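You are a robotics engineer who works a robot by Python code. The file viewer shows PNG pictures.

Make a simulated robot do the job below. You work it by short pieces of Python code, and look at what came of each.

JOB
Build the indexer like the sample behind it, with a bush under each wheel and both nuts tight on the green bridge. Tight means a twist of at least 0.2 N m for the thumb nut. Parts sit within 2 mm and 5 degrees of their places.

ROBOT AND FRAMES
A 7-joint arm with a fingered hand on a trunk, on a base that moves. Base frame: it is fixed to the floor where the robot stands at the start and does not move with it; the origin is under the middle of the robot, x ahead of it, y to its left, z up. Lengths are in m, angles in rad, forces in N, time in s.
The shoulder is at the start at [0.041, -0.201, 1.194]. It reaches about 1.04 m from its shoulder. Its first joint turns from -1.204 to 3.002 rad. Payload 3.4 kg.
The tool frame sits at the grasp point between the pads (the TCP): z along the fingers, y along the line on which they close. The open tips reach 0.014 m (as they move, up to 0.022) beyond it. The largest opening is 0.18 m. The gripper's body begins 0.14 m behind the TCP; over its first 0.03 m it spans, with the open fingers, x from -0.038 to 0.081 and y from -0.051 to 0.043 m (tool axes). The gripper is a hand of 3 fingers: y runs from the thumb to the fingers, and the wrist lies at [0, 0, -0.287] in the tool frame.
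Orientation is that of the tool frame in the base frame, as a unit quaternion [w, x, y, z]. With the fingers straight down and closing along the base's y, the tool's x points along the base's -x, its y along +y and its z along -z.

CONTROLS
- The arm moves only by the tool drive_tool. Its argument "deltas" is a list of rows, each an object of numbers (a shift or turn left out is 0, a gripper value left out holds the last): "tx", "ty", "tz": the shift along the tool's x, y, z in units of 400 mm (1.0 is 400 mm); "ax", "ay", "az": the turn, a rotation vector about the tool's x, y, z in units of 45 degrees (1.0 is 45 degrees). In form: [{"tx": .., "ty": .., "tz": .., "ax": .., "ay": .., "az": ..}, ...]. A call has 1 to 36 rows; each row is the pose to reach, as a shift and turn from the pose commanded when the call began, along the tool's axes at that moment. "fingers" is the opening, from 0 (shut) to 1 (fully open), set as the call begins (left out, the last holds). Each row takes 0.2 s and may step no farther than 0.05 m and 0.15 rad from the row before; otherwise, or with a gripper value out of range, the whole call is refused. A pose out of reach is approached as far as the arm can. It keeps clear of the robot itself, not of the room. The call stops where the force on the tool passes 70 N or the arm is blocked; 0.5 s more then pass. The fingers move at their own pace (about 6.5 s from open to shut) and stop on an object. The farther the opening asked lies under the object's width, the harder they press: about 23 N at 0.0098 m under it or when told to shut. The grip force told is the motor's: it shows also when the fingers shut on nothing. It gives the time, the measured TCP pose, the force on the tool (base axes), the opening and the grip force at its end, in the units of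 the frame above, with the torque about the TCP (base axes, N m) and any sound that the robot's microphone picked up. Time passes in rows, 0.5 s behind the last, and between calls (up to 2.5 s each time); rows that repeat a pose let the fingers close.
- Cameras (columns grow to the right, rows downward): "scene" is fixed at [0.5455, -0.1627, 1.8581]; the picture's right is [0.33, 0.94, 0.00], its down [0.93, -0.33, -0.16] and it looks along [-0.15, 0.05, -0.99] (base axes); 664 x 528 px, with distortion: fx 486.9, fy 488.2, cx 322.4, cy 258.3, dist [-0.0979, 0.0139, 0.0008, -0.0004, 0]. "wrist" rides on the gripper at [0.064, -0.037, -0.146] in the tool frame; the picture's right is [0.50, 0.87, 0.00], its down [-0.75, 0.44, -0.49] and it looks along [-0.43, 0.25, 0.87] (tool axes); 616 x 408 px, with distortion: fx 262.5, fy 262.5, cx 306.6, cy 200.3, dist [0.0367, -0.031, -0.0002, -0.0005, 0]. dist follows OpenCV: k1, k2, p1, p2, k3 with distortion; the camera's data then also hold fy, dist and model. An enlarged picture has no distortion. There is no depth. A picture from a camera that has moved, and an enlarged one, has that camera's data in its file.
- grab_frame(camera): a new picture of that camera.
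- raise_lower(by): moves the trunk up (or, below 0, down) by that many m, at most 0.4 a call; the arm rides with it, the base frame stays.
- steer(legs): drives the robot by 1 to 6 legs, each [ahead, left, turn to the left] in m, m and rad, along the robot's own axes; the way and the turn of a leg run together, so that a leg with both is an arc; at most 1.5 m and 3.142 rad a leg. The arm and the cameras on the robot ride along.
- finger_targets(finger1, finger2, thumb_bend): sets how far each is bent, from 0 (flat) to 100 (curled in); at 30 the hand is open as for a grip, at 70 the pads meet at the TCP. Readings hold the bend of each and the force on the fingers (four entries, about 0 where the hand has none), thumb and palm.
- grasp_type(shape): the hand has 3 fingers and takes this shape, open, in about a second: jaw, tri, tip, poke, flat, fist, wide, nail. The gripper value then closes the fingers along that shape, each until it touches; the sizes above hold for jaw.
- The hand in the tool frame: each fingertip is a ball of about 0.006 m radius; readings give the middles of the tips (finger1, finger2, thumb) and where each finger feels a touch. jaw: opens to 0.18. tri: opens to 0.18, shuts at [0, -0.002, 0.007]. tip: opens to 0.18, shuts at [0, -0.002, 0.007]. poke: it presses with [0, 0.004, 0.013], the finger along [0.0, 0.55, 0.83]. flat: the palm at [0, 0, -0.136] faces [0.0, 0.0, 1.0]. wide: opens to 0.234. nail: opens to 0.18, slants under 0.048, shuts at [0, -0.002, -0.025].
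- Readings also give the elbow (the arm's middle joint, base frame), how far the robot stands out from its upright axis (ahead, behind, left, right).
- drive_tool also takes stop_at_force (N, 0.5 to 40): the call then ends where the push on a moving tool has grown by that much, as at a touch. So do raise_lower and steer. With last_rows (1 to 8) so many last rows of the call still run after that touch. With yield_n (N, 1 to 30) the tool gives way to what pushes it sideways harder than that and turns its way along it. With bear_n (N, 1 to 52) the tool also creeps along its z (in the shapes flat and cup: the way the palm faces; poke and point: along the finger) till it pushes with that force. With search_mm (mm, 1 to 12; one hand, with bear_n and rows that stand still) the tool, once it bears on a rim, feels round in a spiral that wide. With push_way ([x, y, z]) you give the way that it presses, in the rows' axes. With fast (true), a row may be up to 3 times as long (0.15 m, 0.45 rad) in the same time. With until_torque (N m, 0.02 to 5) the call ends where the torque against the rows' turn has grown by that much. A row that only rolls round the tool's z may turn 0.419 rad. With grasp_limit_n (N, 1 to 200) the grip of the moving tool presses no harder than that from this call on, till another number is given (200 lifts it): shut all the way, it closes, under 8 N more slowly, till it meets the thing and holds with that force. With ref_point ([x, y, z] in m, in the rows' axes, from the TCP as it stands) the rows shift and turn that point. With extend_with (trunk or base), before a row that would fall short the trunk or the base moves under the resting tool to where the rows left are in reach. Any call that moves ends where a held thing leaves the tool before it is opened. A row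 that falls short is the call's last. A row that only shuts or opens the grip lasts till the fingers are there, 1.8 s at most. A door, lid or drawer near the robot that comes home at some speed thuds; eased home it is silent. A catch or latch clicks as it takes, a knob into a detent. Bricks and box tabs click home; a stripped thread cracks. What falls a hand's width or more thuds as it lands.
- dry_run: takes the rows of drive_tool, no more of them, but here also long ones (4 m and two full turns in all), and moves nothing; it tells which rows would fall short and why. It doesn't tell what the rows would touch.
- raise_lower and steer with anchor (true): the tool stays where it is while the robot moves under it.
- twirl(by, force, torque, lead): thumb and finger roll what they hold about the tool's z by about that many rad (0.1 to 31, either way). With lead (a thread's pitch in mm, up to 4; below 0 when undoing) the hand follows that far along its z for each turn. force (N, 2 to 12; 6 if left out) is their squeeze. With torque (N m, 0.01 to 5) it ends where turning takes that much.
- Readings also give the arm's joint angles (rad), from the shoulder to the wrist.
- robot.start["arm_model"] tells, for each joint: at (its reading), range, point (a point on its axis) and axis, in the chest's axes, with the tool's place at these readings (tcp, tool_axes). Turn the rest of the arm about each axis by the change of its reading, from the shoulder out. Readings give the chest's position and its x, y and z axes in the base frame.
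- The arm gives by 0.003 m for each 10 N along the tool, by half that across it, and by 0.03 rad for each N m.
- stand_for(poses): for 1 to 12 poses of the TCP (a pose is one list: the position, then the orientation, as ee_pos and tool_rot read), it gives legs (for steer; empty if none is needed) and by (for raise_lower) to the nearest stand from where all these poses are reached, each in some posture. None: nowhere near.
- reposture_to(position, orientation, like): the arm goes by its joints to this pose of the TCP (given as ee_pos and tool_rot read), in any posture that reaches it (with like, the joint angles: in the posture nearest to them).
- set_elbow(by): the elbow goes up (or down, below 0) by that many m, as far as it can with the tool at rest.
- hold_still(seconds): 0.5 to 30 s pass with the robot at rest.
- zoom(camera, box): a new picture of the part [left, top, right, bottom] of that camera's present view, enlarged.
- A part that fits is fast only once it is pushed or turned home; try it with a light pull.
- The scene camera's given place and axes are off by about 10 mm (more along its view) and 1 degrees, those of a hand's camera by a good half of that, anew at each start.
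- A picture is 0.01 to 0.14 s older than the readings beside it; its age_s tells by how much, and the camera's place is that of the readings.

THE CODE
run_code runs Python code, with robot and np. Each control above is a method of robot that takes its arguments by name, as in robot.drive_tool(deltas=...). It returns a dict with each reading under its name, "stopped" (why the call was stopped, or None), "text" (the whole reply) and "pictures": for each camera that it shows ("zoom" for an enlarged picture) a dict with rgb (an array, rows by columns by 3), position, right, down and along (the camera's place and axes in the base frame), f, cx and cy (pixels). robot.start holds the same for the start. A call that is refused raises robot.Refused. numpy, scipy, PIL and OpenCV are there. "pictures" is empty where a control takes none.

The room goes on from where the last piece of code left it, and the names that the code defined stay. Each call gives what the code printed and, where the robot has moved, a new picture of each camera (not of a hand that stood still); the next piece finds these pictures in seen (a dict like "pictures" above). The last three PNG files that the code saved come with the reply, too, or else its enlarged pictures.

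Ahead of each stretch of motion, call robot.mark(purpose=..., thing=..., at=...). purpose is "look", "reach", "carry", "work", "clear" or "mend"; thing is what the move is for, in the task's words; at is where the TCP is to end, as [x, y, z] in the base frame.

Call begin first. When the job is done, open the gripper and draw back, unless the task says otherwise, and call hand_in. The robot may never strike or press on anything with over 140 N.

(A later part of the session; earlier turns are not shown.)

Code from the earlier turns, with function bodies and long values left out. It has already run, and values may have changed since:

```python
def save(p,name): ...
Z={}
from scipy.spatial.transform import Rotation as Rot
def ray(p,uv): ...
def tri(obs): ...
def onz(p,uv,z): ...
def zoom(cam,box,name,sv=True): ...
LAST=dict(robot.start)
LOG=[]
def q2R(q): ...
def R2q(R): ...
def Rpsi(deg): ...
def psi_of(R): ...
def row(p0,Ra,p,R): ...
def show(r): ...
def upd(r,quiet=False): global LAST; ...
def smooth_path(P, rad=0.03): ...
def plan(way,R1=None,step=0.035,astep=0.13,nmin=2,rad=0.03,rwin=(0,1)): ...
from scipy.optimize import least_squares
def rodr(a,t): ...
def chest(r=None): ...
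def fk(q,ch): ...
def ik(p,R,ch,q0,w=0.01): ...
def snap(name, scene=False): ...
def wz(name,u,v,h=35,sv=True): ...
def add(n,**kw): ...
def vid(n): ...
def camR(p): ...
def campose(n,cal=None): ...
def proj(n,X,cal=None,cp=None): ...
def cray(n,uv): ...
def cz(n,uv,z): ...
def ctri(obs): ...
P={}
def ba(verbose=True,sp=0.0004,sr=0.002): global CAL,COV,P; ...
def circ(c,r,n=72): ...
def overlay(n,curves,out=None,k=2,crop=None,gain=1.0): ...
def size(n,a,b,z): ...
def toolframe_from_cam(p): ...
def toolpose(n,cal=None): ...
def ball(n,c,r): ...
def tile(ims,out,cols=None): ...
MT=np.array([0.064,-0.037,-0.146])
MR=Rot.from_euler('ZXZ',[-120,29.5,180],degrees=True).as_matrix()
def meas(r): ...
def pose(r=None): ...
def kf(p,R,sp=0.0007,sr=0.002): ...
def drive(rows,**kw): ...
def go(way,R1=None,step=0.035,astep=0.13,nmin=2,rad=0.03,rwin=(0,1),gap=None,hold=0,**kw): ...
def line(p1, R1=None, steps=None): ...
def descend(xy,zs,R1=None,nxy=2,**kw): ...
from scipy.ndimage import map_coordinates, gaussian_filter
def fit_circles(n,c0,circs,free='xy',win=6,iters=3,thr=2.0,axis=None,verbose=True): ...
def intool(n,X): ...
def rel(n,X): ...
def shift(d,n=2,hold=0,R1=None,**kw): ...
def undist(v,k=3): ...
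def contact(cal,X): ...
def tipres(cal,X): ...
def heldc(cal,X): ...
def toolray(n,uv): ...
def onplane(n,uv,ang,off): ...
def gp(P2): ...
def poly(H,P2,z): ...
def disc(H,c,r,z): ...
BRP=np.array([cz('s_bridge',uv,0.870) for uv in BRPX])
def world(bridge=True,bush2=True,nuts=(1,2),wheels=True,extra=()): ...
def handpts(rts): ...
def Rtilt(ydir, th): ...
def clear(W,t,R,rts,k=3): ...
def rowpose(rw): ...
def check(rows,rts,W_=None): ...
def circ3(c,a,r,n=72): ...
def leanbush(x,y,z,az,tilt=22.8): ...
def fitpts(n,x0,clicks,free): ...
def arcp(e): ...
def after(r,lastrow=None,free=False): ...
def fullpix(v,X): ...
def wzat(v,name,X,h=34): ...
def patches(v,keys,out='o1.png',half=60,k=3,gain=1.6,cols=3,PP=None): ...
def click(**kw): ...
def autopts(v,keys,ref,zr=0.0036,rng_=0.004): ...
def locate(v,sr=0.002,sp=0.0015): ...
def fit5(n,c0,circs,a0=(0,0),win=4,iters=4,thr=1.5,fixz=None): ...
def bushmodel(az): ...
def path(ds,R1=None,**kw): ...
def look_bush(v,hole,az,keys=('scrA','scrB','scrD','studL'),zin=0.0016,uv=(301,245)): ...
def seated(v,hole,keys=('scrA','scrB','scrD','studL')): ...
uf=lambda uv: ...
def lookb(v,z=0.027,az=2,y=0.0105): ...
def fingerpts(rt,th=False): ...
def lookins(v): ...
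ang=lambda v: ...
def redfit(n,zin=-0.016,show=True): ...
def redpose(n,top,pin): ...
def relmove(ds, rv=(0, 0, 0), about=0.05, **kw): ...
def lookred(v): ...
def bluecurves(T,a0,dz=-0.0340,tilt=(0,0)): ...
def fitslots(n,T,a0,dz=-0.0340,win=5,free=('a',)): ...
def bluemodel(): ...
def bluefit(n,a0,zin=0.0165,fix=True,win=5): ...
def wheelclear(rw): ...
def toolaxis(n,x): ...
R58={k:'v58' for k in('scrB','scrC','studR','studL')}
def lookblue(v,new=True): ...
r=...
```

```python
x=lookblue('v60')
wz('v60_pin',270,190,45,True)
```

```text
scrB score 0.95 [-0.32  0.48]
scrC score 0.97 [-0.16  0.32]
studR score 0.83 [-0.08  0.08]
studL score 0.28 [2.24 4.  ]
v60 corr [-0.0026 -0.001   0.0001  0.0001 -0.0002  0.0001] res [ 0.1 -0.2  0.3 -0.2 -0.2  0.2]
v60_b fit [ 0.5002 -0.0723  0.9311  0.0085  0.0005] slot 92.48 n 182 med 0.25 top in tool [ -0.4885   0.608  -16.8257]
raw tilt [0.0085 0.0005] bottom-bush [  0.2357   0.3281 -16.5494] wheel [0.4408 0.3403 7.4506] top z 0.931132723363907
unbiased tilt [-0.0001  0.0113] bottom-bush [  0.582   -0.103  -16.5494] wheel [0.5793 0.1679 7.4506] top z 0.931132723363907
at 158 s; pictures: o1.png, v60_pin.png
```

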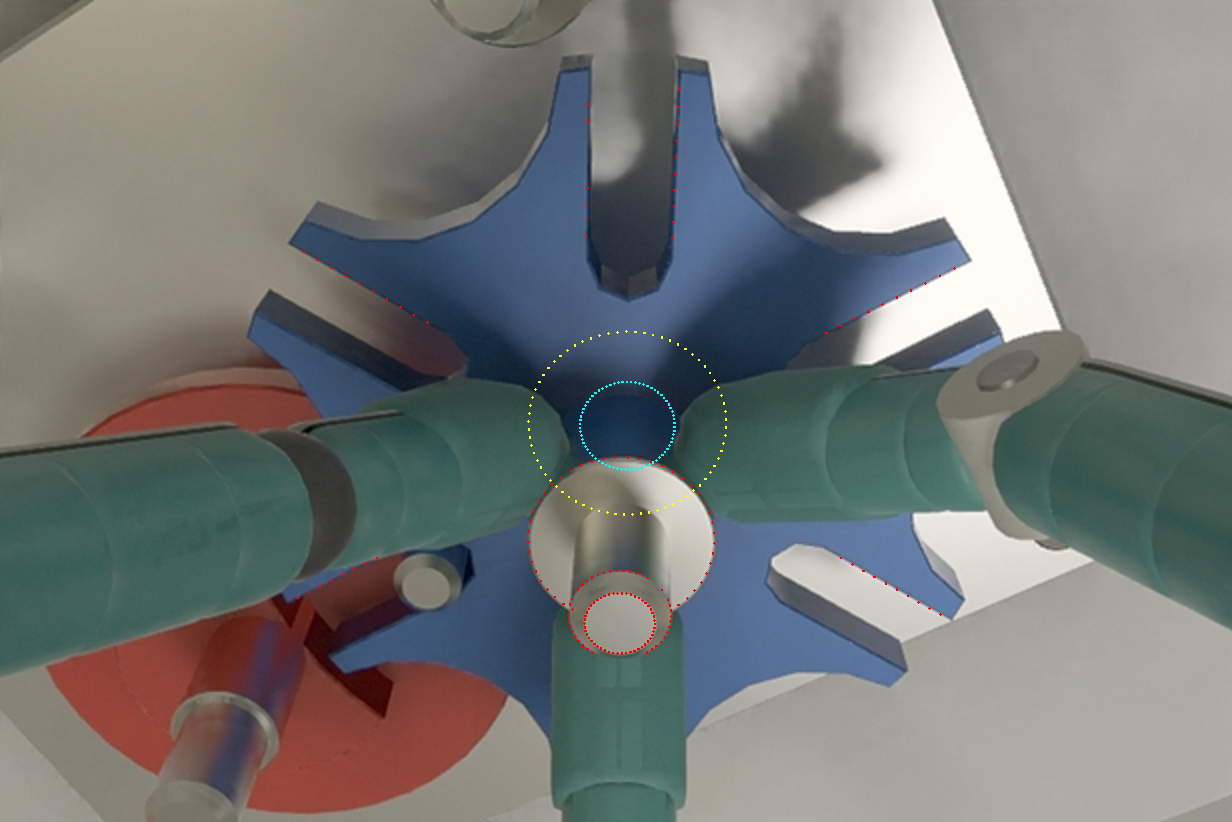

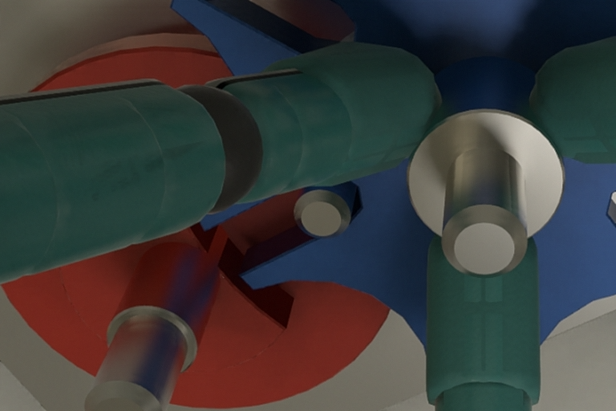

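```python
print(np.round(np.array(BRP),4).tolist())
print({k:np.round(v,4).tolist() for k,v in P.items()})
print([k for k in Z if 'br' in k.lower()])
```

```text
[[0.5281, -0.2619, 0.87], [0.5223, -0.2566, 0.87], [0.5217, -0.2486, 0.87], [0.5266, -0.243, 0.87], [0.5649, -0.2184, 0.87], [0.5493, -0.1936, 0.87], [0.5103, -0.2169, 0.87], [0.5013, -0.2177, 0.87], [0.4945, -0.212, 0.87], [0.4944, -0.2041, 0.87], [0.4993, -0.1985, 0.87], [0.5247, -0.1829, 0.87], [0.5287, -0.1565, 0.87], [0.5421, -0.1486, 0.87], [0.5468, -0.1489, 0.87], [0.5507, -0.1517, 0.87], [0.6037, -0.2373, 0.87], [0.6039, -0.2421, 0.87], [0.6007, -0.2458, 0.87], [0.5887, -0.2532, 0.87], [0.5635, -0.2455, 0.87], [0.5374, -0.2612, 0.87]]
{'scrA': [0.4592, -0.118, 0.877], 'scrB': [0.4534, 0.0222, 0.877], 'scrC': [0.5632, -0.1139, 0.877], 'holeR': [0.4993, -0.0725, 0.8747], 'holeL': [0.4973, -0.0201, 0.8745], 'studR': [0.5562, -0.089, 0.9383], 'studL': [0.5526, 0.0011, 0.9381], 'bushR': [0.4521, -0.2658, 0.8823], 'bushL': [0.4495, -0.2017, 0.8824], 'brA': [0.5319, -0.252, 0.87], 'brB': [0.5045, -0.2075, 0.8701], 'brC': [0.5896, -0.2386, 0.8699], 'brD': [0.5422, -0.1617, 0.8699], 'nut1': [0.691, -0.2363, 0.8758], 'nut2': [0.6579, -0.0935, 0.8758], 'redtop': [0.468, 0.1378, 0.9287], 'redpin': [0.4872, 0.1553, 0.8995], 'bluetop': [0.5837, 0.1426, 0.9285], 'smpBlue': [0.7491, -0.0624, 0.9898], 'smpRed': [0.7474, -0.01, 0.9898], 'smpScrA': [0.7095, -0.1078, 0.9362], 'smpScrB': [0.7036, 0.0324, 0.9362], 'smpNutL': [0.8017, 0.0103, 1.0024], 'scrD': [0.5576, 0.0265, 0.8768], 'bR': [0.4994, -0.0726, 0.8827], 'bL': [0.4973, -0.0201, 0.8819], 'rtop': [0.4969, -0.0196, 0.9302], 'rpin': [0.4984, -0.0476, 0.9101]}
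['s_bridge', 'S0_sbr', 'v1_br', 'v2_br', 'v3_br', 'v4_br', 'v5_br', 'v9_br', 'v14_br', 'v50_bR', 'v51_bR', 'v52_bR', 'v53_bR', 'v54_bR']
at 158 s; pictures: none, as the robot has not moved
```

```python
zoom('scene',[385,375,510,475],'S60_smp')
wz('v60_br',462,50,50,True)
overlay('v14_br',[np.array(BRP)],'o1.png')
```

```text
at 158 s; pictures: S60_smp.png, v60_br.png, o1.png
```

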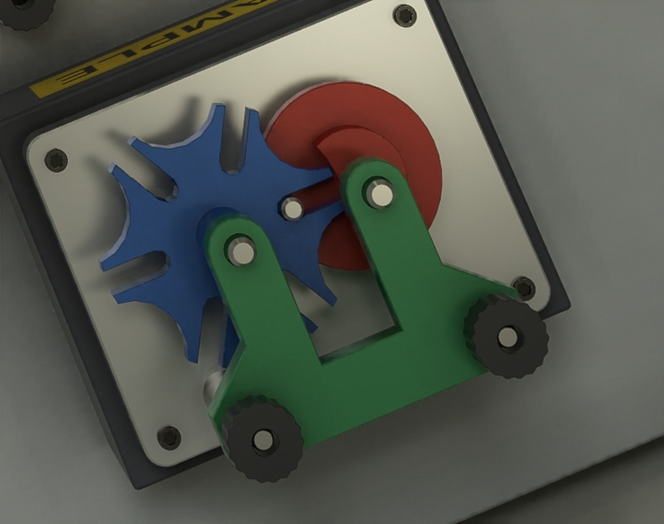

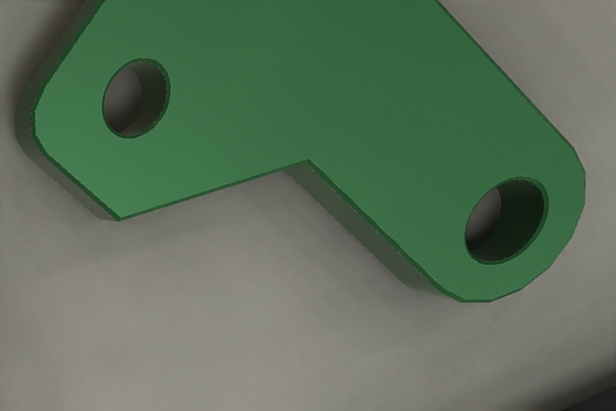

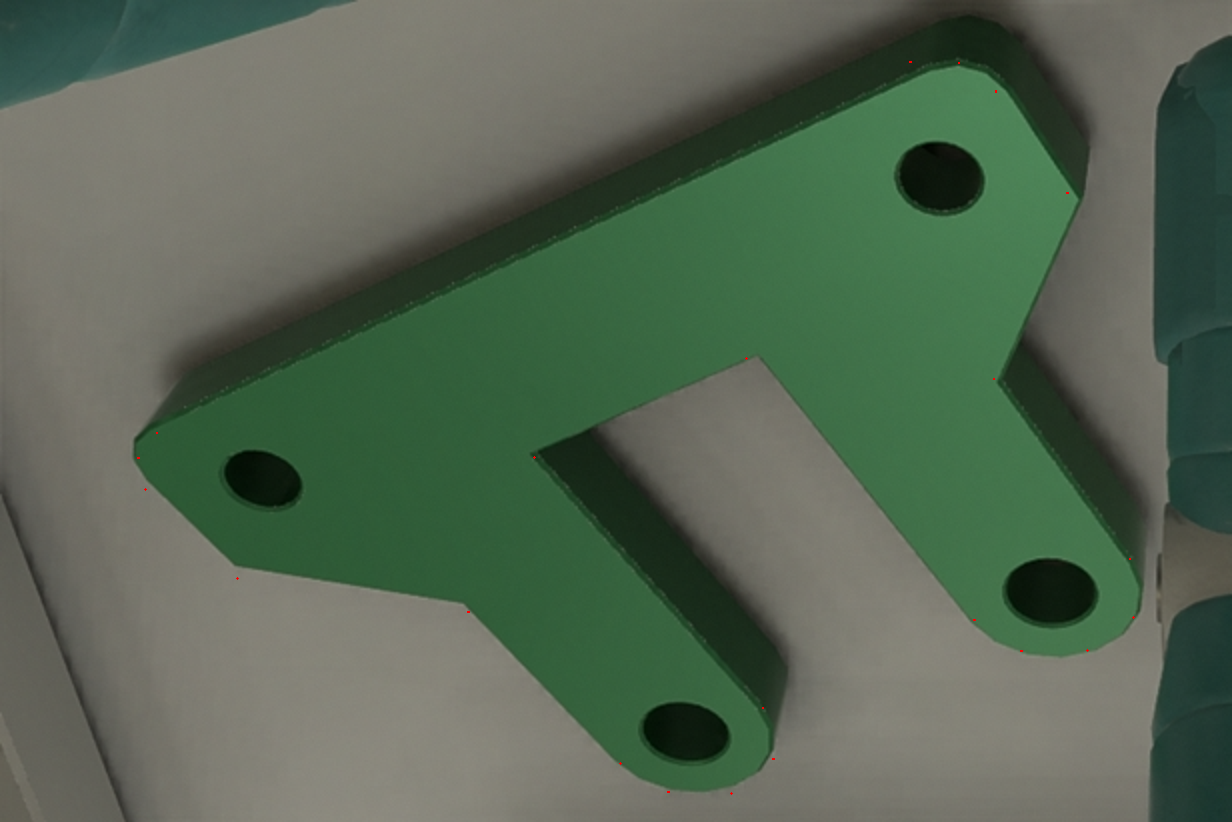

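```python
n='v14_br'
H4={k:cz(n,uv,0.870) for k,uv in dict(C=(470,88.5),D=(131.5,239),A=(525.5,296),B=(343,365.5)).items()}
for k,r_ in (('A',.0056),('B',.0056),('C',.00455),('D',.00455)):
    H4[k]=fit_circles(n,H4[k],[(0,r_,0,360)])
O=(H4['C']+H4['D'])/2; vv=(H4['D']-H4['C']); vv/=np.linalg.norm(vv); uu=np.array([-vv[1],vv[0],0])
print(O,uu,vv,np.degrees(np.arctan2(-uu[1],-uu[0])))
def buv(X): return np.round([(X-O)@uu*1000,(X-O)@vv*1000],1)
for k in H4: print(k,buv(H4[k]))
for nm,uv in dict(ocR=(1078,199),ccR=(1000,380),icR=(758,355),icL=(530,455),ccL=(465,604),ocL=(236,566),bk1=(160,424),bk2=(925,68),bk3=(540,247),e1=(1000,85),e2=(142,472),a1=(1130,560),a2=(973,620),t1=(1095,650),a3=(618,763),a4=(762,710),t2=(731,787)).items():
    print(nm,buv(cz(n,((uv[0]+.5)/2-.5,(uv[1]+.5)/2-.5),0.870)))
for k,r_ in (('B',.0056),('D',.00455)): print(k,H4[k],fit_circles('v60_br',H4[k],[(0,r_,0,360)],win=8))
```

```text
v14_br fit [ 0.5314 -0.252   0.87  ] n 70 / 90 med 0.04
v14_br fit [ 0.5058 -0.2075  0.87  ] n 57 / 90 med 0.29
v14_br fit [ 0.5897 -0.24    0.87  ] n 85 / 90 med 0.24
v14_br fit [ 0.5445 -0.1627  0.87  ] n 56 / 90 med 0.41
[ 0.5671 -0.2013  0.87  ] [-0.8628 -0.5056  0.    ] [-0.5056  0.8628  0.    ] 30.369235634256892
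C [  0.  -44.8]
D [ 0.  44.8]
A [ 56.3 -25.7]
B [56.  25.7]
ocR [  8.8 -56.3]
ccR [ 25.9 -36.8]
icR [ 10.7 -15. ]
icL [10.9 15.9]
ccL [26.  36.9]
ocL [ 8.9 56.9]
bk1 [-11.8  49.9]
bk2 [-12.1 -50.5]
bk3 [-12.   -2.6]
e1 [ -7.  -56.2]
e2 [-7.3 56.6]
a1 [ 56.  -36.6]
a2 [ 55.9 -15.3]
t1 [ 66.9 -25.8]
a3 [56.8 36.9]
a4 [57.1 15.6]
t2 [66.9 26.8]
v60_br fit [ 0.5049 -0.2078  0.87  ] n 84 / 90 med 0.65
B [ 0.5058 -0.2075  0.87  ] [ 0.5049 -0.2078  0.87  ]
v60_br fit [ 0.544  -0.1625  0.87  ] n 76 / 90 med 0.75
D [ 0.5445 -0.1627  0.87  ] [ 0.544  -0.1625  0.87  ]
at 158 s; pictures: none, as the robot has not moved
```

```python
for rt in (17,25,35,48,58):
    q=fingerpts(rt); print(rt,[(np.round(a,1).tolist(),round(b,1)) for a,b in q[-6:]], [(np.round(a,1).tolist(),round(b,1)) for a,b in q[:6]])
# bend vs radius table from the log
tb=[]
for L in LOG:
    if L.get('shape')=='tip' and 'fingertips' in L:
        for b,t,f in zip(L['bend'],L['fingertips'],[L['finger forces'][i] for i in (0,1,4)]):
            if f<0.6: tb.append((b,round(np.hypot(t[0],t[1])*1000,1),round(t[2]*1000,1)))
print(sorted(set(tb)))
```

```text
17 [([51.5, -85.3], 12), ([46.8, -98.2], 12), ([42.1, -111.2], 12), ([37.4, -124.1], 12), ([32.7, -137.1], 12), ([28.0, -150.0], 12)] [([17.0, 7.0], 5.5), ([17.2, 13.7], 1.0), ([21.5, 1.6], 7.1), ([24.6, -2.3], 7.5), ([27.8, -6.1], 7.9), ([31.0, -10.0], 8.3)]
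25 [([55.0, -86.7], 12), ([49.6, -99.4], 12), ([44.2, -112.0], 12), ([38.8, -124.7], 12), ([33.4, -137.3], 12), ([28.0, -150.0], 12)] [([25.0, 7.0], 5.5), ([25.7, 13.6], 1.0), ([29.1, 1.3], 7.1), ([32.0, -2.8], 7.5), ([34.9, -6.8], 7.9), ([37.8, -10.9], 8.3)]
35 [([57.8, -88.5], 12), ([51.9, -100.8], 12), ([45.9, -113.1], 12), ([39.9, -125.4], 12), ([34.0, -137.7], 12), ([28.0, -150.0], 12)] [([35.0, 7.0], 5.5), ([36.3, 13.5], 1.0), ([38.5, 0.9], 7.1), ([41.0, -3.4], 7.5), ([43.5, -7.7], 7.9), ([46.0, -12.0], 8.3)]
48 [([59.8, -89.6], 12), ([53.4, -101.7], 12), ([47.1, -113.8], 12), ([40.7, -125.9], 12), ([34.4, -137.9], 12), ([28.0, -150.0], 12)] [([48.0, 7.0], 5.5), ([50.2, 13.3], 1.0), ([50.6, 0.5], 7.1), ([52.5, -4.1], 7.5), ([54.3, -8.8], 7.9), ([56.2, -13.4], 8.3)]
58 [([61.3, -90.5], 12), ([54.7, -102.4], 12), ([48.0, -114.3], 12), ([41.3, -126.2], 12), ([34.7, -138.1], 12), ([28.0, -150.0], 12)] [([58.0, 7.0], 5.5), ([60.9, 13.0], 1.0), ([59.9, 0.2], 7.1), ([61.2, -4.6], 7.5), ([62.5, -9.4], 7.9), ([63.8, -14.2], 8.3)]
[(30.0, np.float64(95.7), 7.0), (30.0, np.float64(95.8), 7.2), (30.0, np.float64(96.2), 7.3), (31.0, np.float64(94.4), 8.1), (32.0, np.float64(91.5), 8.0), (32.0, np.float64(91.9), 8.8), (60.0, np.float64(28.7), 7.1), (60.0, np.float64(28.8), 7.7), (60.0, np.float64(29.1), 6.2), (61.0, np.float64(25.3), 7.6), (61.0, np.float64(25.3), 8.5), (61.0, np.float64(26.5), 6.5), (62.0, np.float64(23.1), 7.2), (62.0, np.float64(23.1), 8.0), (62.0, np.float64(23.2), 6.4), (62.0, np.float64(23.6), 6.6), (62.0, np.float64(23.8), 6.9), (62.0, np.float64(23.9), 6.3), (62.0, np.float64(24.1), 7.3), (62.0, np.float64(24.3), 6.9), (63.0, np.float64(22.4), 7.1), (63.0, np.float64(22.5), 7.3), (63.0, np.float64(23.0), 8.3), (63.0, np.float64(23.1), 6.8), (63.0, np.float64(23.4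), 6.7), (63.0, np.float64(24.1), 7.2), (64.0, np.float64(19.3), 7.2), (64.0, np.float64(19.7), 6.9), (64.0, np.float64(19.9), 7.0), (64.0, np.float64(20.0), 7.4), (64.0, np.float64(20.5), 6.0), (64.0, np.float64(20.5), 6.9), (64.0, np.float64(20.6), 6.7), (64.0, np.float64(20.6), 7.8), (64.0, np.float64(20.7), 6.5), (65.0, np.float64(16.7), 7.0), (66.0, np.float64(15.7), 6.9), (66.0, np.float64(16.3), 6.6), (69.0, np.float64(8.0), 7.2), (70.0, np.float64(5.2), 6.7), (70.0, np.float64(8.5), 7.3)]
at 158 s; pictures: none, as the robot has not moved
```

```python
BUV=np.array([(-12,-50.5),(-10.5,-54.8),(-7,-56.6),(8.8,-56.6),(26,-36.8),(56,-36.8),(63.6,-33.6),(66.9,-26),(63.6,-18.4),(56,-15.3),(10.8,-15.3)]); BUV=np.vstack([BUV,BUV[::-1]*[1,-1]])/1000
O_b=O+np.array([-0.0003,0,0]); u_b=uu.copy(); v_b=vv.copy()
BRP=[O_b+a*u_b+b*v_b for a,b in BUV]
EXW=[(P['bL'],0.033,0.9),(P['bL'],0.006,0.931),(P['bR'],0.046,0.897),(P['bR'],0.01,0.915),(P['bR'],0.005,0.931)]
W=world(bridge=True,bush2=False,wheels=False,extra=EXW)
Gb=O_b+0.005*u_b; print(Gb)
p0,Ra=pose()
rows=plan([p0+[0,0,0.058],[Gb[0]-0.003,Gb[1]+0.006,0.964],[Gb[0],Gb[1],0.890]],Rpsi(120.4),step=0.024,rad=0.025,rwin=(0.12,0.8))
rows=[row(p0,Ra,p0,Ra)]*3+rows
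for i,rw in enumerate(rows):
    rt=min(56,15+14*0.2*max(0,i-0.5)); t,R=rowpose(rw); print(i,t.round(4),round(rt),clear(W,t,R,(rt,)*3,2))
print(robot.dry_run(deltas=rows)['text'])
```

```text
[ 0.5625 -0.2039  0.87  ]
0 [ 0.5003 -0.0715  0.9142] 15 [('f10', -2.3), ('f20', -0.6)]
1 [ 0.5003 -0.0715  0.9142] 16 [('f10', -0.9), ('f20', 0.8)]
2 [ 0.5003 -0.0715  0.9142] 19 [('f10', 1.9), ('f11', 2.1)]
3 [ 0.5003 -0.0715  0.9166] 22 [('f11', 4.3), ('f10', 4.7)]
4 [ 0.5003 -0.0715  0.9237] 25 [('f10', 7.6), ('f20', 9.3)]
5 [ 0.5003 -0.0715  0.9355] 28 [('f10', 14.8), ('f11', 16.5)]
6 [ 0.5005 -0.0717  0.952 ] 30 [('f10', 21.9), ('f20', 23.5)]
7 [ 0.5051 -0.0817  0.9688] 33 [('f21', 31.6), ('f20', 31.7)]
8 [ 0.5146 -0.102   0.9702] 36 [('th1', 19.5), ('th0', 21.3)]
9 [ 0.5242 -0.1225  0.9689] 39 [('th1', 18.0), ('th0', 19.8)]
10 [ 0.5338 -0.143   0.9676] 42 [('th0', 32.0), ('th1', 32.7)]
11 [ 0.5434 -0.1636  0.9662] 44 [('th0', 51.3), ('th2', 52.3)]
12 [ 0.553  -0.1839  0.9638] 47 [('f21', 66.8), ('f20', 68.2)]
13 [ 0.5596 -0.1981  0.9486] 50 [('f11', 64.3), ('f21', 65.5)]
14 [ 0.5609 -0.2008  0.9277] 53 [('f11', 44.2), ('f10', 45.5)]
15 [ 0.5616 -0.2021  0.9112] 56 [('f11', 29.5), ('f10', 30.0)]
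16 [ 0.5621 -0.2031  0.8994] 56 [('f10', 19.5), ('f11', 20.0)]
17 [ 0.5624 -0.2037  0.8924] 56 [('f10', 13.8), ('f20', 13.9)]
18 [ 0.5625 -0.2039  0.89  ] 56 [('f20', 11.9), ('f10', 12.1)]
every row is in reach
fingertips at the last pose, as now bent (base frame): [[0.563, -0.218, 0.885], [0.55, -0.198, 0.884], [0.574, -0.198, 0.884]]
at 158 s; pictures: scene, wrist
```

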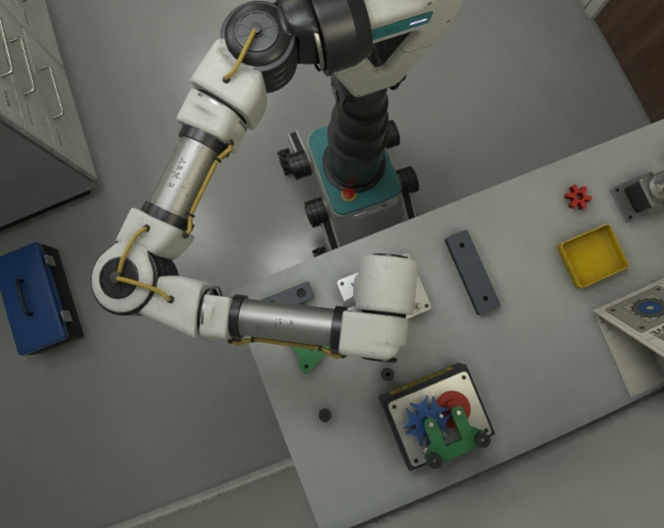

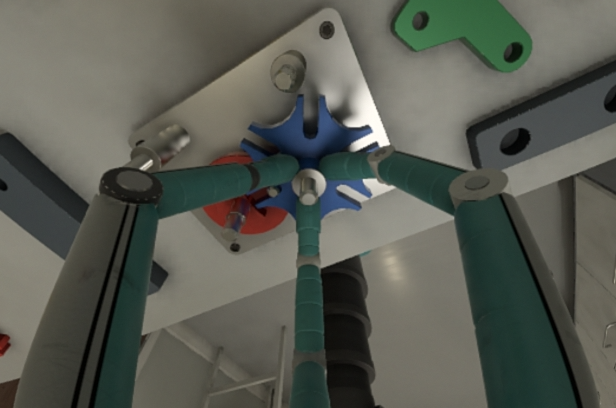

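```python
p0,Ra=pose()
robot.mark(purpose='clear',thing='blue slotted wheel',at=[0.5025,-0.076,0.964])
rows=[row(p0,Ra,p0,Ra)]*3+plan([p0+[0,0,0.036],[0.5025,-0.076,0.964]],Rpsi(122),step=0.02,rad=0.012,rwin=(0.3,1))
r=drive(rows,fingers=0.099/0.18)
snap('v61'); undist('v61'); autopts('v61',list(R58),R58,zr=0.0028); locate('v61')
for k,X in (('bt',np.r_[P['bR'][:2],0.931]),('rt',np.r_[P['bL'][:2],0.931])): wzat('v61',k,X)
wz('v61_all',290,140,90,True)
if not r['stopped'] and abs(r['wrist_force'][2])<2:
    robot.mark(purpose='reach',thing='green bridge',at=[float(Gb[0]),float(Gb[1]),0.875])
    r=go([[Gb[0]-0.003,Gb[1]+0.006,0.962],[Gb[0],Gb[1],0.889]],Rpsi(120.4),step=0.028,rad=0.035)
    snap('v62',True); undist('v62')
```

```text
t 161.0 pos [ 0.5026 -0.0765  0.965 ] psi 122.00 zaxis [ 0.0002  0.0045 -1.    ] F [-0.1, -0.1, -0.1] T [-0.02, -0.01, -0.01] gap 0.0989 grip 0.0 ff [0.1, 0.0, 0.1, 0.0, 0.0, 0.0] stopped None
   extra {"joints allow a turn about the tool's z of": [2.443, -3.491]}
   EST [ 0.5028 -0.0761  0.9643] psi 122.00 [ 0.0001  0.0007 -1.    ]
scrB score 0.98 [0.88 0.48]
scrC score 0.96 [1.44 0.08]
studR score 0.90 [ 1.36 -0.08]
studL score 0.28 [ 0.48 -1.28]
v61 corr [-0.0024  0.0001 -0.0007 -0.0014  0.0002 -0.0006] res [ 0.  -0.2  0.5  0.  -0.4  0.1]
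11 rows
t 163.6 pos [ 0.5632 -0.2046  0.8892] psi 120.51 zaxis [-0.0035  0.002  -1.    ] F [0.4, 0.6, 0.1] T [0.01, -0.01, 0.03] gap 0.0989 grip 0.0 ff [0.0, 0.0, 0.1, 0.0, 0.1, 0.0] stopped None
   extra {"joints allow a turn about the tool's z of": [2.793, -3.142]}
   EST [ 0.5629 -0.2042  0.8888] psi 120.42 [-0.0004  0.0003 -1.    ]
at 164 s; pictures: scene, wrist, v61_all.png
```

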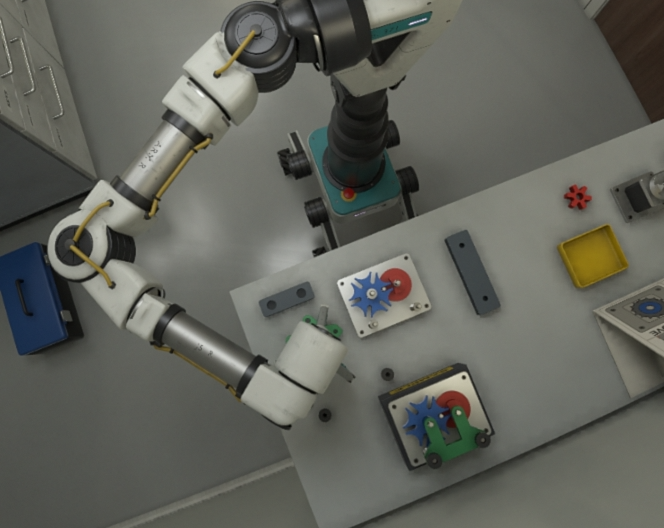

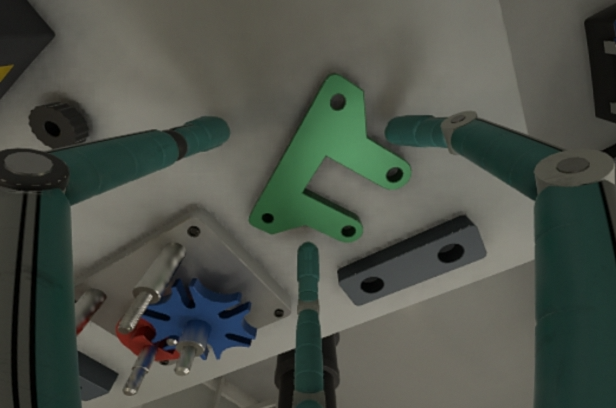

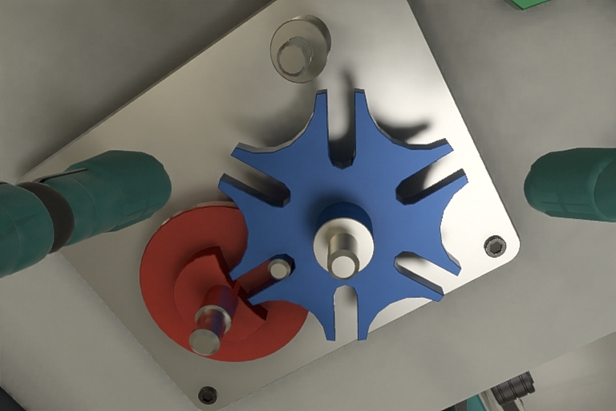

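```python
wz('v62_br',330,158,92,False); wz('v62_as',150,325,72,False); wz('v62_n2',60,122,36,False)
zoom('scene',[330,245,445,345],'S62_as',False)
def brcurves(O_,yaw,tilt=(0,0),dz=0,holes=True,outline=True,step=0.002):
    Rb=Rot.from_rotvec([tilt[0],tilt[1],0]).as_matrix()@Rot.from_euler('z',yaw).as_matrix(); pts=[];tan=[]
    if outline:
        for i in range(len(BUV)):
            a,b=BUV[i],BUV[(i+1)%len(BUV)]; L=np.linalg.norm(b-a)
            if L<0.012: continue
            for s in np.arange(0.0015,L-0.001,step): q=a+(b-a)*s/L; pts.append([-q[0],q[1],dz]); tan.append([-(b-a)[0]/L,(b-a)[1]/L,0])
    if holes:
        for k,(u,v,r_) in BH.items():
            for t in np.linspace(0,2*np.pi,24,endpoint=False): pts.append([-u+r_*np.cos(t),v+r_*np.sin(t),dz]); tan.append([-np.sin(t),np.cos(t),0])
    return O_+np.array(pts)@Rb.T,np.array(tan)@Rb.T
BH=dict(A=(0.056,-0.026,0.0056),B=(0.056,0.026,0.0056),C=(0,-0.045,0.00455),D=(0,0.045,0.00455))
def edgefit(n,fn,x0,win=8,iters=4,thr=2.0,prior=None):
    img=np.stack([gaussian_filter(np.asarray(Z[n]['rgb'])[...,k].astype(float),0.8) for k in range(3)],-1); img=255*(img/255)**0.7
    x=np.array(x0,float); cp=campose(n)
    for it in range(iters):
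        X,T=fn(x); uv=proj(n,X,cp=cp); tv=proj(n,X+1e-4*T,cp=cp)-uv; tv/=np.linalg.norm(tv,axis=1)[:,None]; nv=np.c_[tv[:,1],-tv[:,0]]
        w=max(2.0,win/(it+1)); s=np.arange(-w,w+.01,0.25); S=uv[:,None,:]+s[None,:,None]*nv[:,None,:]
        prof=np.stack([map_coordinates(img[...,k],[S[...,1],S[...,0]],order=1,mode='nearest') for k in range(3)],-1)
        g=np.linalg.norm(gaussian_filter(np.gradient(prof,0.25,axis=1),(0,2,0)),axis=2); j=g.argmax(1); ok=(g.max(1)>thr)&(j>0)&(j<len(s)-1)&(uv[:,0]>0)&(uv[:,1]>0)&(uv[:,0]<img.shape[1])&(uv[:,1]<img.shape[0]); E=uv+s[j][:,None]*nv
        f=lambda y: np.r_[((proj(n,fn(y)[0][ok],cp=cp)-E[ok])*nv[ok]).sum(1),[] if prior is None else prior(y)]
        so=least_squares(f,x,x_scale=1e-3,loss='cauchy',f_scale=0.5); x=so.x
    print(n,'fit',x.round(4),'n',ok.sum(),'/',len(ok),'med',np.median(abs(so.fun)).round(2)); return x
xb=edgefit('v62_br',lambda x:brcurves(x[:3],x[3]),np.r_[O_b,np.radians(30.4)])
xb6=edgefit('v62_br',lambda x:brcurves(x[:3],x[3],x[4:6]),np.r_[xb,0,0])
t,R=toolpose('v62_br'); print(t,psi_of(R),R[:,2],np.degrees(xb[3]),'O in tool',intool('v62_br',xb[:3])*1000,intool('v62_br',xb6[:3])*1000,LAST['fingertips'])
overlay('v62_br',[brcurves(xb[:3],xb[3])[0]]+[ball('v62_br',t+R@np.array(f),0.0055) for f in LAST['fingertips']],'o1.png',gain=1.3)
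overlay('v62_as',[circ(P['studR'],.004),circ(np.r_[P['bR'][:2],.931],.005),circ(np.r_[P['bL'][:2],.931],.005),circ(np.r_[P['studR'][:2],.915],.008)],'o2.png',gain=1.3)
save(Z['S62_as'],'o3.png')
```

```text
v62_br fit [ 0.5678 -0.2007  0.8689  0.5307] n 228 / 271 med 0.45
v62_br fit [ 0.5678 -0.2008  0.8685  0.5288  0.0081  0.0076] n 236 / 271 med 0.48
[ 0.5634 -0.2046  0.8881] 120.57925102049556 [-0.0029  0.0024 -1.    ] 30.40664428158598 O in tool [-0.9703 -5.8206 19.1599] [-0.8943 -5.789  19.5436] [[0.0477, 0.0274, 0.0072], [-0.0482, 0.0286, 0.0071], [-0.0001, -0.0572, 0.0071]]
at 164 s; pictures: o1.png, o2.png, o3.png
```

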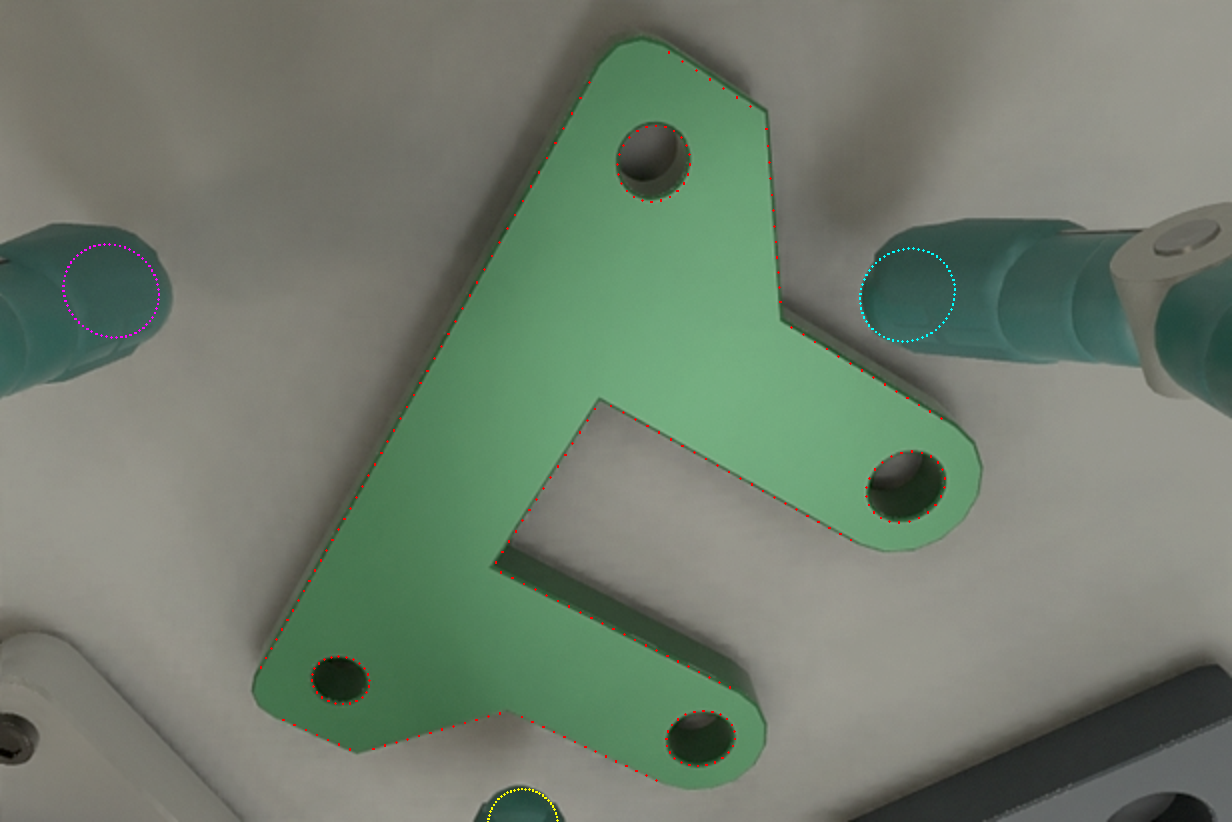

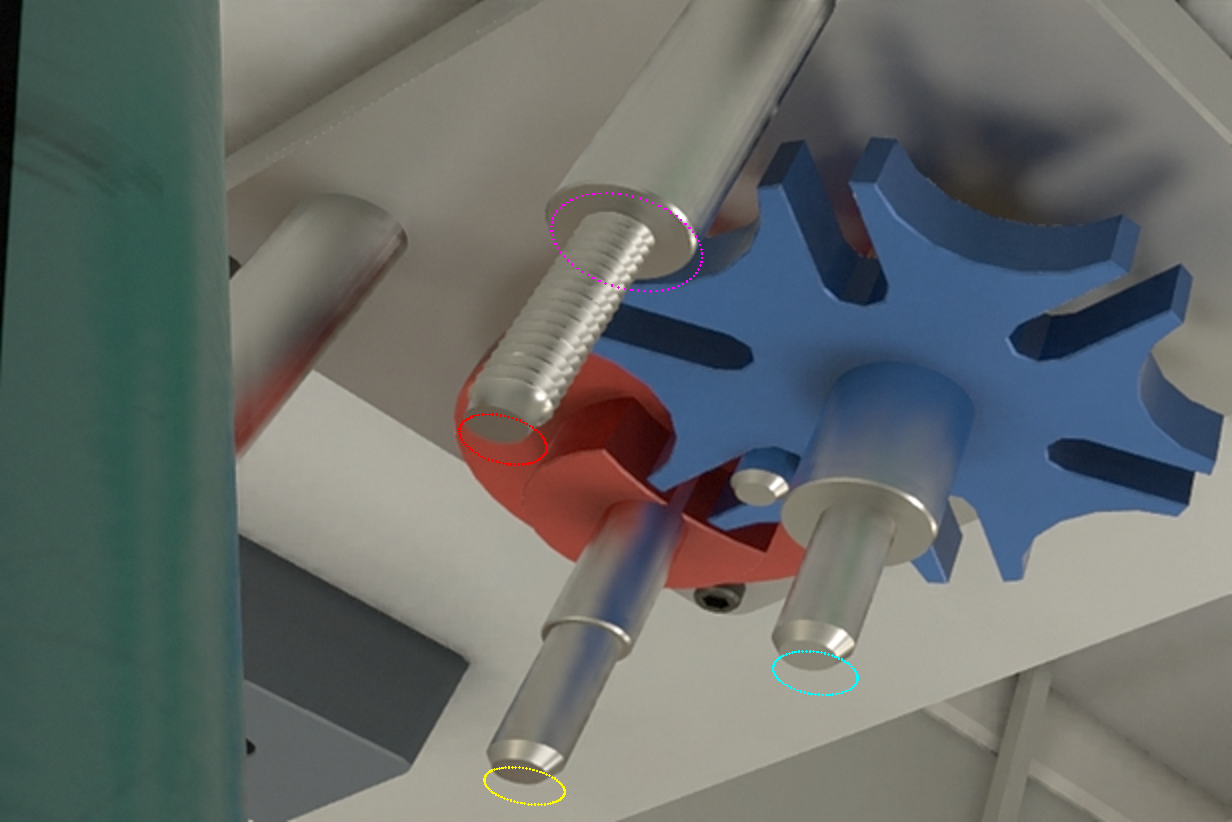

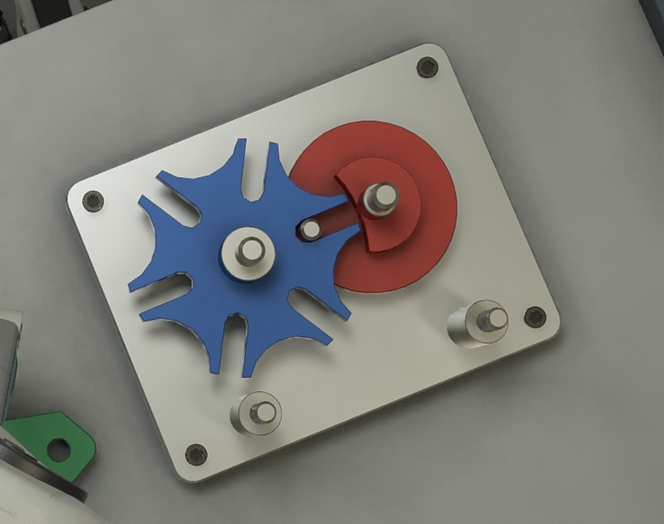

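```python
p0,Ra=pose(); d=Ra@np.array([-0.9,-0.4,0]); 
r=path([(d[0]*.6,d[1]*.6,-4),(d[0],d[1],-8),(d[0],d[1],-11.5),(d[0],d[1],-13),(d[0],d[1],-14),(d[0],d[1],-14.8),(d[0],d[1],-15.6),(d[0],d[1],-16.4)],stop_at_force=1.5)
snap('v63'); wz('v63_br',335,165,100,False); xb=edgefit('v63_br',lambda x:brcurves(x[:3],x[3]),xb); t,R=toolpose('v63_br'); print('O in tool',intool('v63_br',xb[:3])*1000,LAST['fingertips'])
overlay('v63_br',[brcurves(xb[:3],xb[3])[0]]+[ball('v63_br',t+R@np.array(f),0.0055) for f in LAST['fingertips']],'o1.png',gain=1.3)
```

```text
t 165.8 pos [ 0.5632 -0.2033  0.874 ] psi 120.51 zaxis [-0.0027 -0.0007 -1.    ] F [0.1, -0.5, 0.9] T [-0.05, 0.02, 0.0] gap 0.099 grip 0.1 ff [1.0, 0.0, 0.0, 0.0, 0.1, 0.1] stopped stopped in row 8: the force on the tool changed by as much as was asked; the commanded pose now lies on the row's line, as far along as the tool got
   extra {'touch': [[0.0495, 0.0282, 0.0142], None, None], "joints allow a turn about the tool's z of": [2.793, -3.142], 'stopped in row 8': "the force on the tool changed by as much as was asked; the commanded pose now lies on the row's line, as far along as the tool got"}
   EST [ 0.5633 -0.2033  0.8735] psi 120.43 [-0.0008  0.0003 -1.    ]
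v63_br fit [ 0.5679 -0.2007  0.87    0.5283] n 224 / 271 med 0.36
O in tool [ 0.1049 -5.3251  2.9939] [[0.0477, 0.0274, 0.0072], [-0.0482, 0.0286, 0.0071], [-0.0001, -0.0572, 0.0071]]
at 166 s; pictures: scene, wrist, o1.png
```

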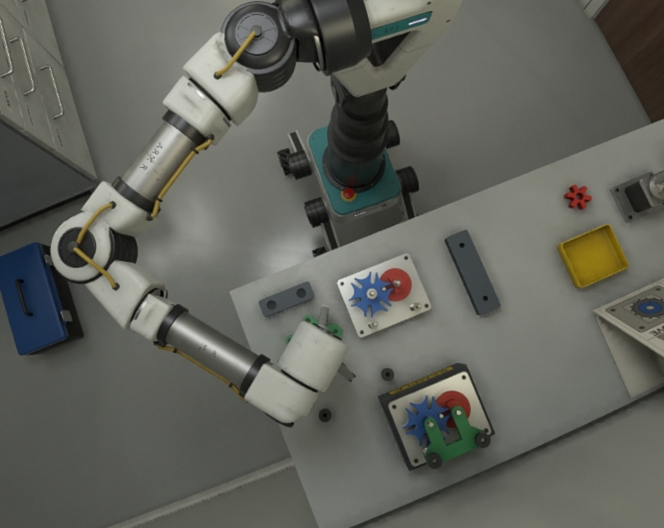

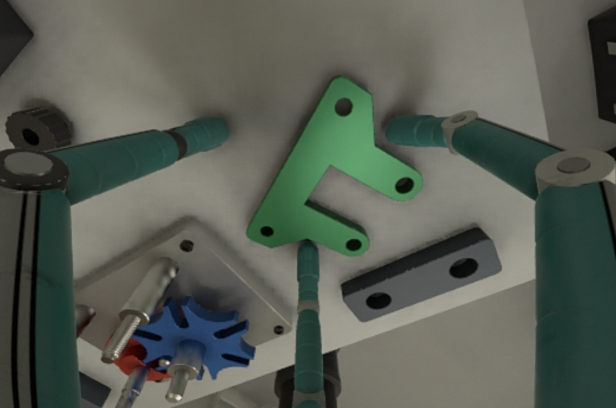

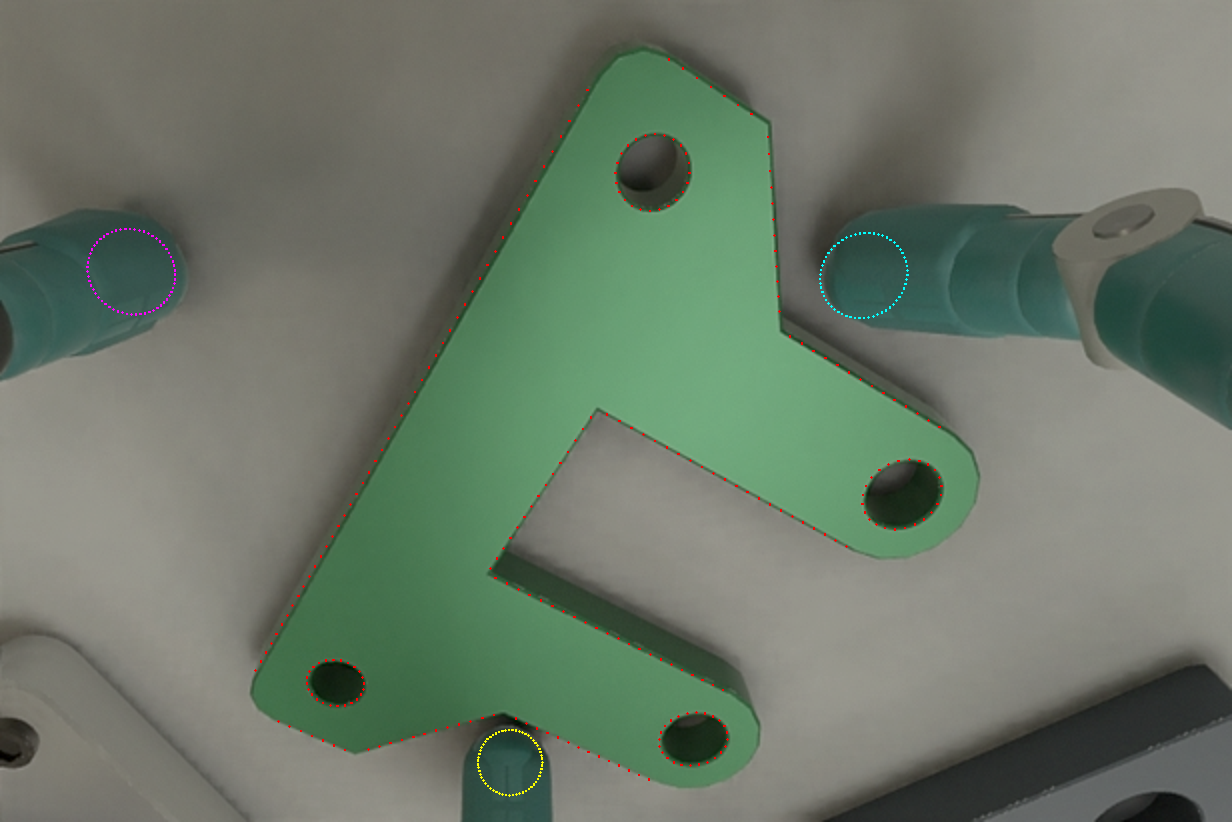

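```python
r=path([(0,0,0.6)]*14,gap=0,grasp_limit_n=7.9)
print(LAST['bend'],LAST['fingertips'])
def lookbr(v,x0,six=False,box=(335,165,100)):
    snap(v); n=v+'_br'; wz(n,*box,False)
    x=edgefit(n,lambda x:brcurves(x[:3],x[3]),x0[:4],win=10)
    if six: x=edgefit(n,lambda x:brcurves(x[:3],x[3],x[4:6]),np.r_[x,0,0],win=5)
    t,R=toolpose(n); print('O in tool',intool(n,x[:3])*1000,'yaw rel',np.degrees(x[3])+90-psi_of(R))
    overlay(n,[brcurves(x[:3],x[3],x[4:6] if six else (0,0))[0]]+[ball(n,t+R@np.array(f),0.0055) for f in LAST['fingertips']],'o1.png',gain=1.3); return x
xb=lookbr('v64',xb)
```

```text
t 171.0 pos [ 0.5615 -0.2035  0.8758] psi 120.51 zaxis [-0.0035  0.002  -1.    ] F [0.5, 0.1, -1.0] T [0.0, 0.04, -0.03] gap 0.0566 grip 8.2 ff [7.6, 7.5, 0.0, 0.0, 6.6, 0.0] stopped None
   extra {'mean force': [0.12, 0.15, -0.04], 'touch': [[0.0383, 0.0224, 0.007], [-0.0369, 0.0223, 0.0071], [0.0006, -0.0163, 0.0068]], "joints allow a turn about the tool's z of": [2.793, -3.142]}
   EST [ 0.5625 -0.2032  0.8744] psi 120.45 [-0.0011  0.0005 -1.    ]
[52.0, 52.0, 63.0] [[0.0415, 0.0241, 0.007], [-0.0412, 0.0244, 0.0065], [0.0, -0.02, 0.0068]]
v64_br fit [ 0.5662 -0.2013  0.8702  0.5328] n 238 / 271 med 0.52
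O in tool [ 0.7898 -4.3269  3.3223] yaw rel -0.023008598909186162
at 171 s; pictures: scene, wrist, o1.png
```

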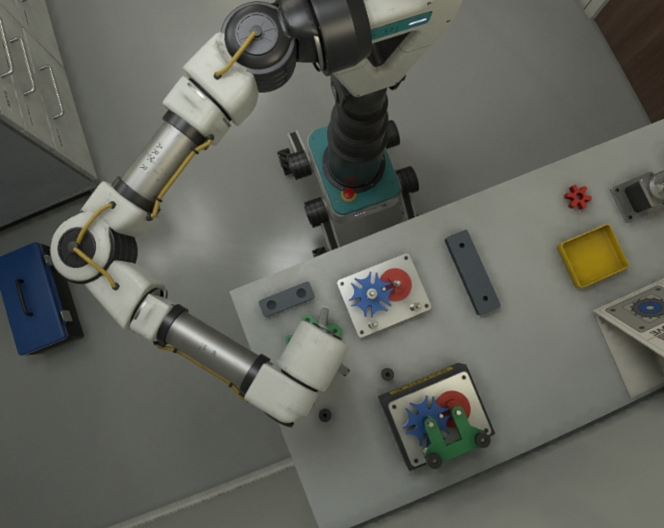

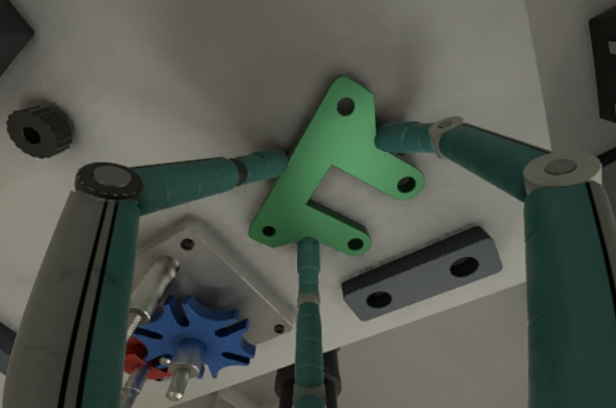

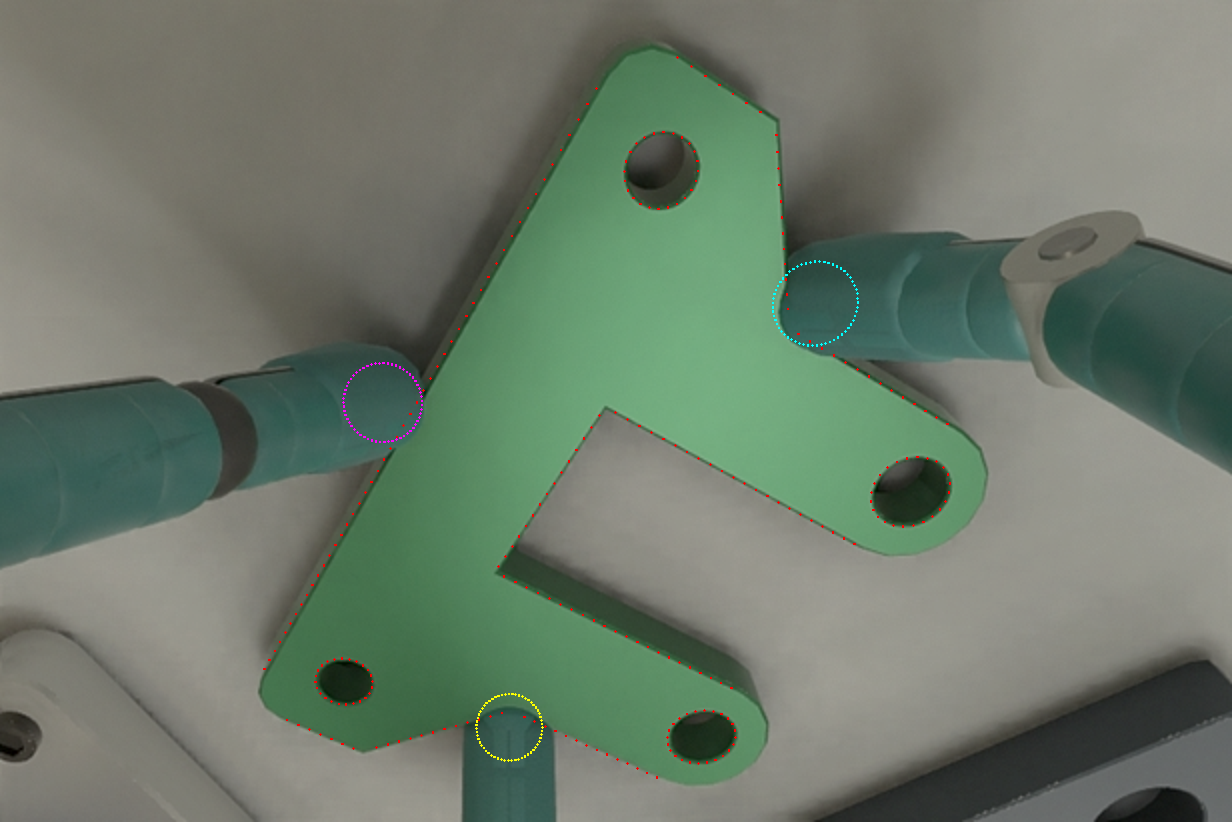

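```python
Ot=(P['studR']+P['studL'])/2; yaw_t=np.arctan2(P['studR'][0]-P['studL'][0],P['studL'][1]-P['studR'][1]); Rt=Rpsi(90+np.degrees(yaw_t))
ob=intool('v64_br',xb[:3]); Tt=np.r_[Ot[:2],0.953]-Rt@ob; print(Tt,np.degrees(yaw_t))
robot.mark(purpose='carry',thing='green bridge onto the shafts and studs',at=[float(Tt[0]),float(Tt[1]),0.928])
r=path([(0,0,2),(0,0,6),(0,0,12),(0,0,18)])
def guess():
    w=robot.grab_frame(camera='wrist')['pictures']['wrist']; R=camR(w)@MR.T; t=w['position']-R@MT
    return np.r_[t+R@ob,np.radians(psi_of(R)-90)]
xb=lookbr('v65',guess(),six=True); ob2=intool('v65_br',xb[:3])
if np.linalg.norm(ob2-ob)<0.0018 and np.abs(xb[4:]).max()<0.03 and min(LAST['finger forces'][i] for i in (0,1,4))>4 and not r['stopped']:
    p0,_=pose(); r=go([[p0[0],p0[1],0.970],[Tt[0],Tt[1],0.970],Tt],Rt,step=0.018,rad=0.025,rwin=(0.1,0.85))
    xb=lookbr('v66',guess(),six=True)
```

```text
[ 0.5501 -0.0434  0.9563] 2.2963799411602013
t 172.5 pos [ 0.5629 -0.203   0.8924] psi 120.51 zaxis [-0.0025  0.0037 -1.    ] F [-0.2, -0.4, -1.2] T [0.03, 0.0, -0.01] gap 0.0567 grip 8.0 ff [8.1, 8.0, 0.0, 0.0, 6.4, 0.1] stopped None
   extra {'touch': [[0.038, 0.0232, 0.0067], [-0.0376, 0.0228, 0.0073], [-0.0002, -0.0162, 0.0071]], "joints allow a turn about the tool's z of": [2.793, -3.142]}
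   EST [ 0.5626 -0.2032  0.8923] psi 120.47 [-0.0012  0.0008 -1.    ]
v65_br fit [ 0.5664 -0.2019  0.8883  0.5301] n 250 / 271 med 0.51
v65_br fit [ 0.5667 -0.2018  0.8892  0.5318  0.0021 -0.0152] n 219 / 271 med 0.26
O in tool [ 0.7654 -4.1491  2.7976] yaw rel -0.21808008586563687
19 rows
t 176.6 pos [ 0.5505 -0.044   0.9566] psi 92.59 zaxis [ 0.0028  0.0001 -1.    ] F [0.3, -1.0, -0.9] T [0.01, 0.0, -0.02] gap 0.0566 grip 7.7 ff [8.3, 8.1, 0.1, 0.0, 5.6, 0.1] stopped None
   extra {'touch': [[0.0378, 0.0224, 0.0071], [-0.0369, 0.0231, 0.0068], [-0.0007, -0.0151, 0.0068]], "joints allow a turn about the tool's z of": [1.92, -4.014]}
   EST [ 0.5502 -0.0436  0.9564] psi 92.33 [ 0.0003 -0.0002 -1.    ]
v66_br fit [ 0.5536 -0.0442  0.9518  0.0391] n 243 / 271 med 0.58
v66_br fit [ 0.5539 -0.0443  0.9532  0.0393 -0.0043 -0.0236] n 233 / 271 med 0.47
O in tool [ 0.8554 -3.7604  3.0903] yaw rel -0.33759559803390005
at 177 s; pictures: scene, wrist, o1.png
```

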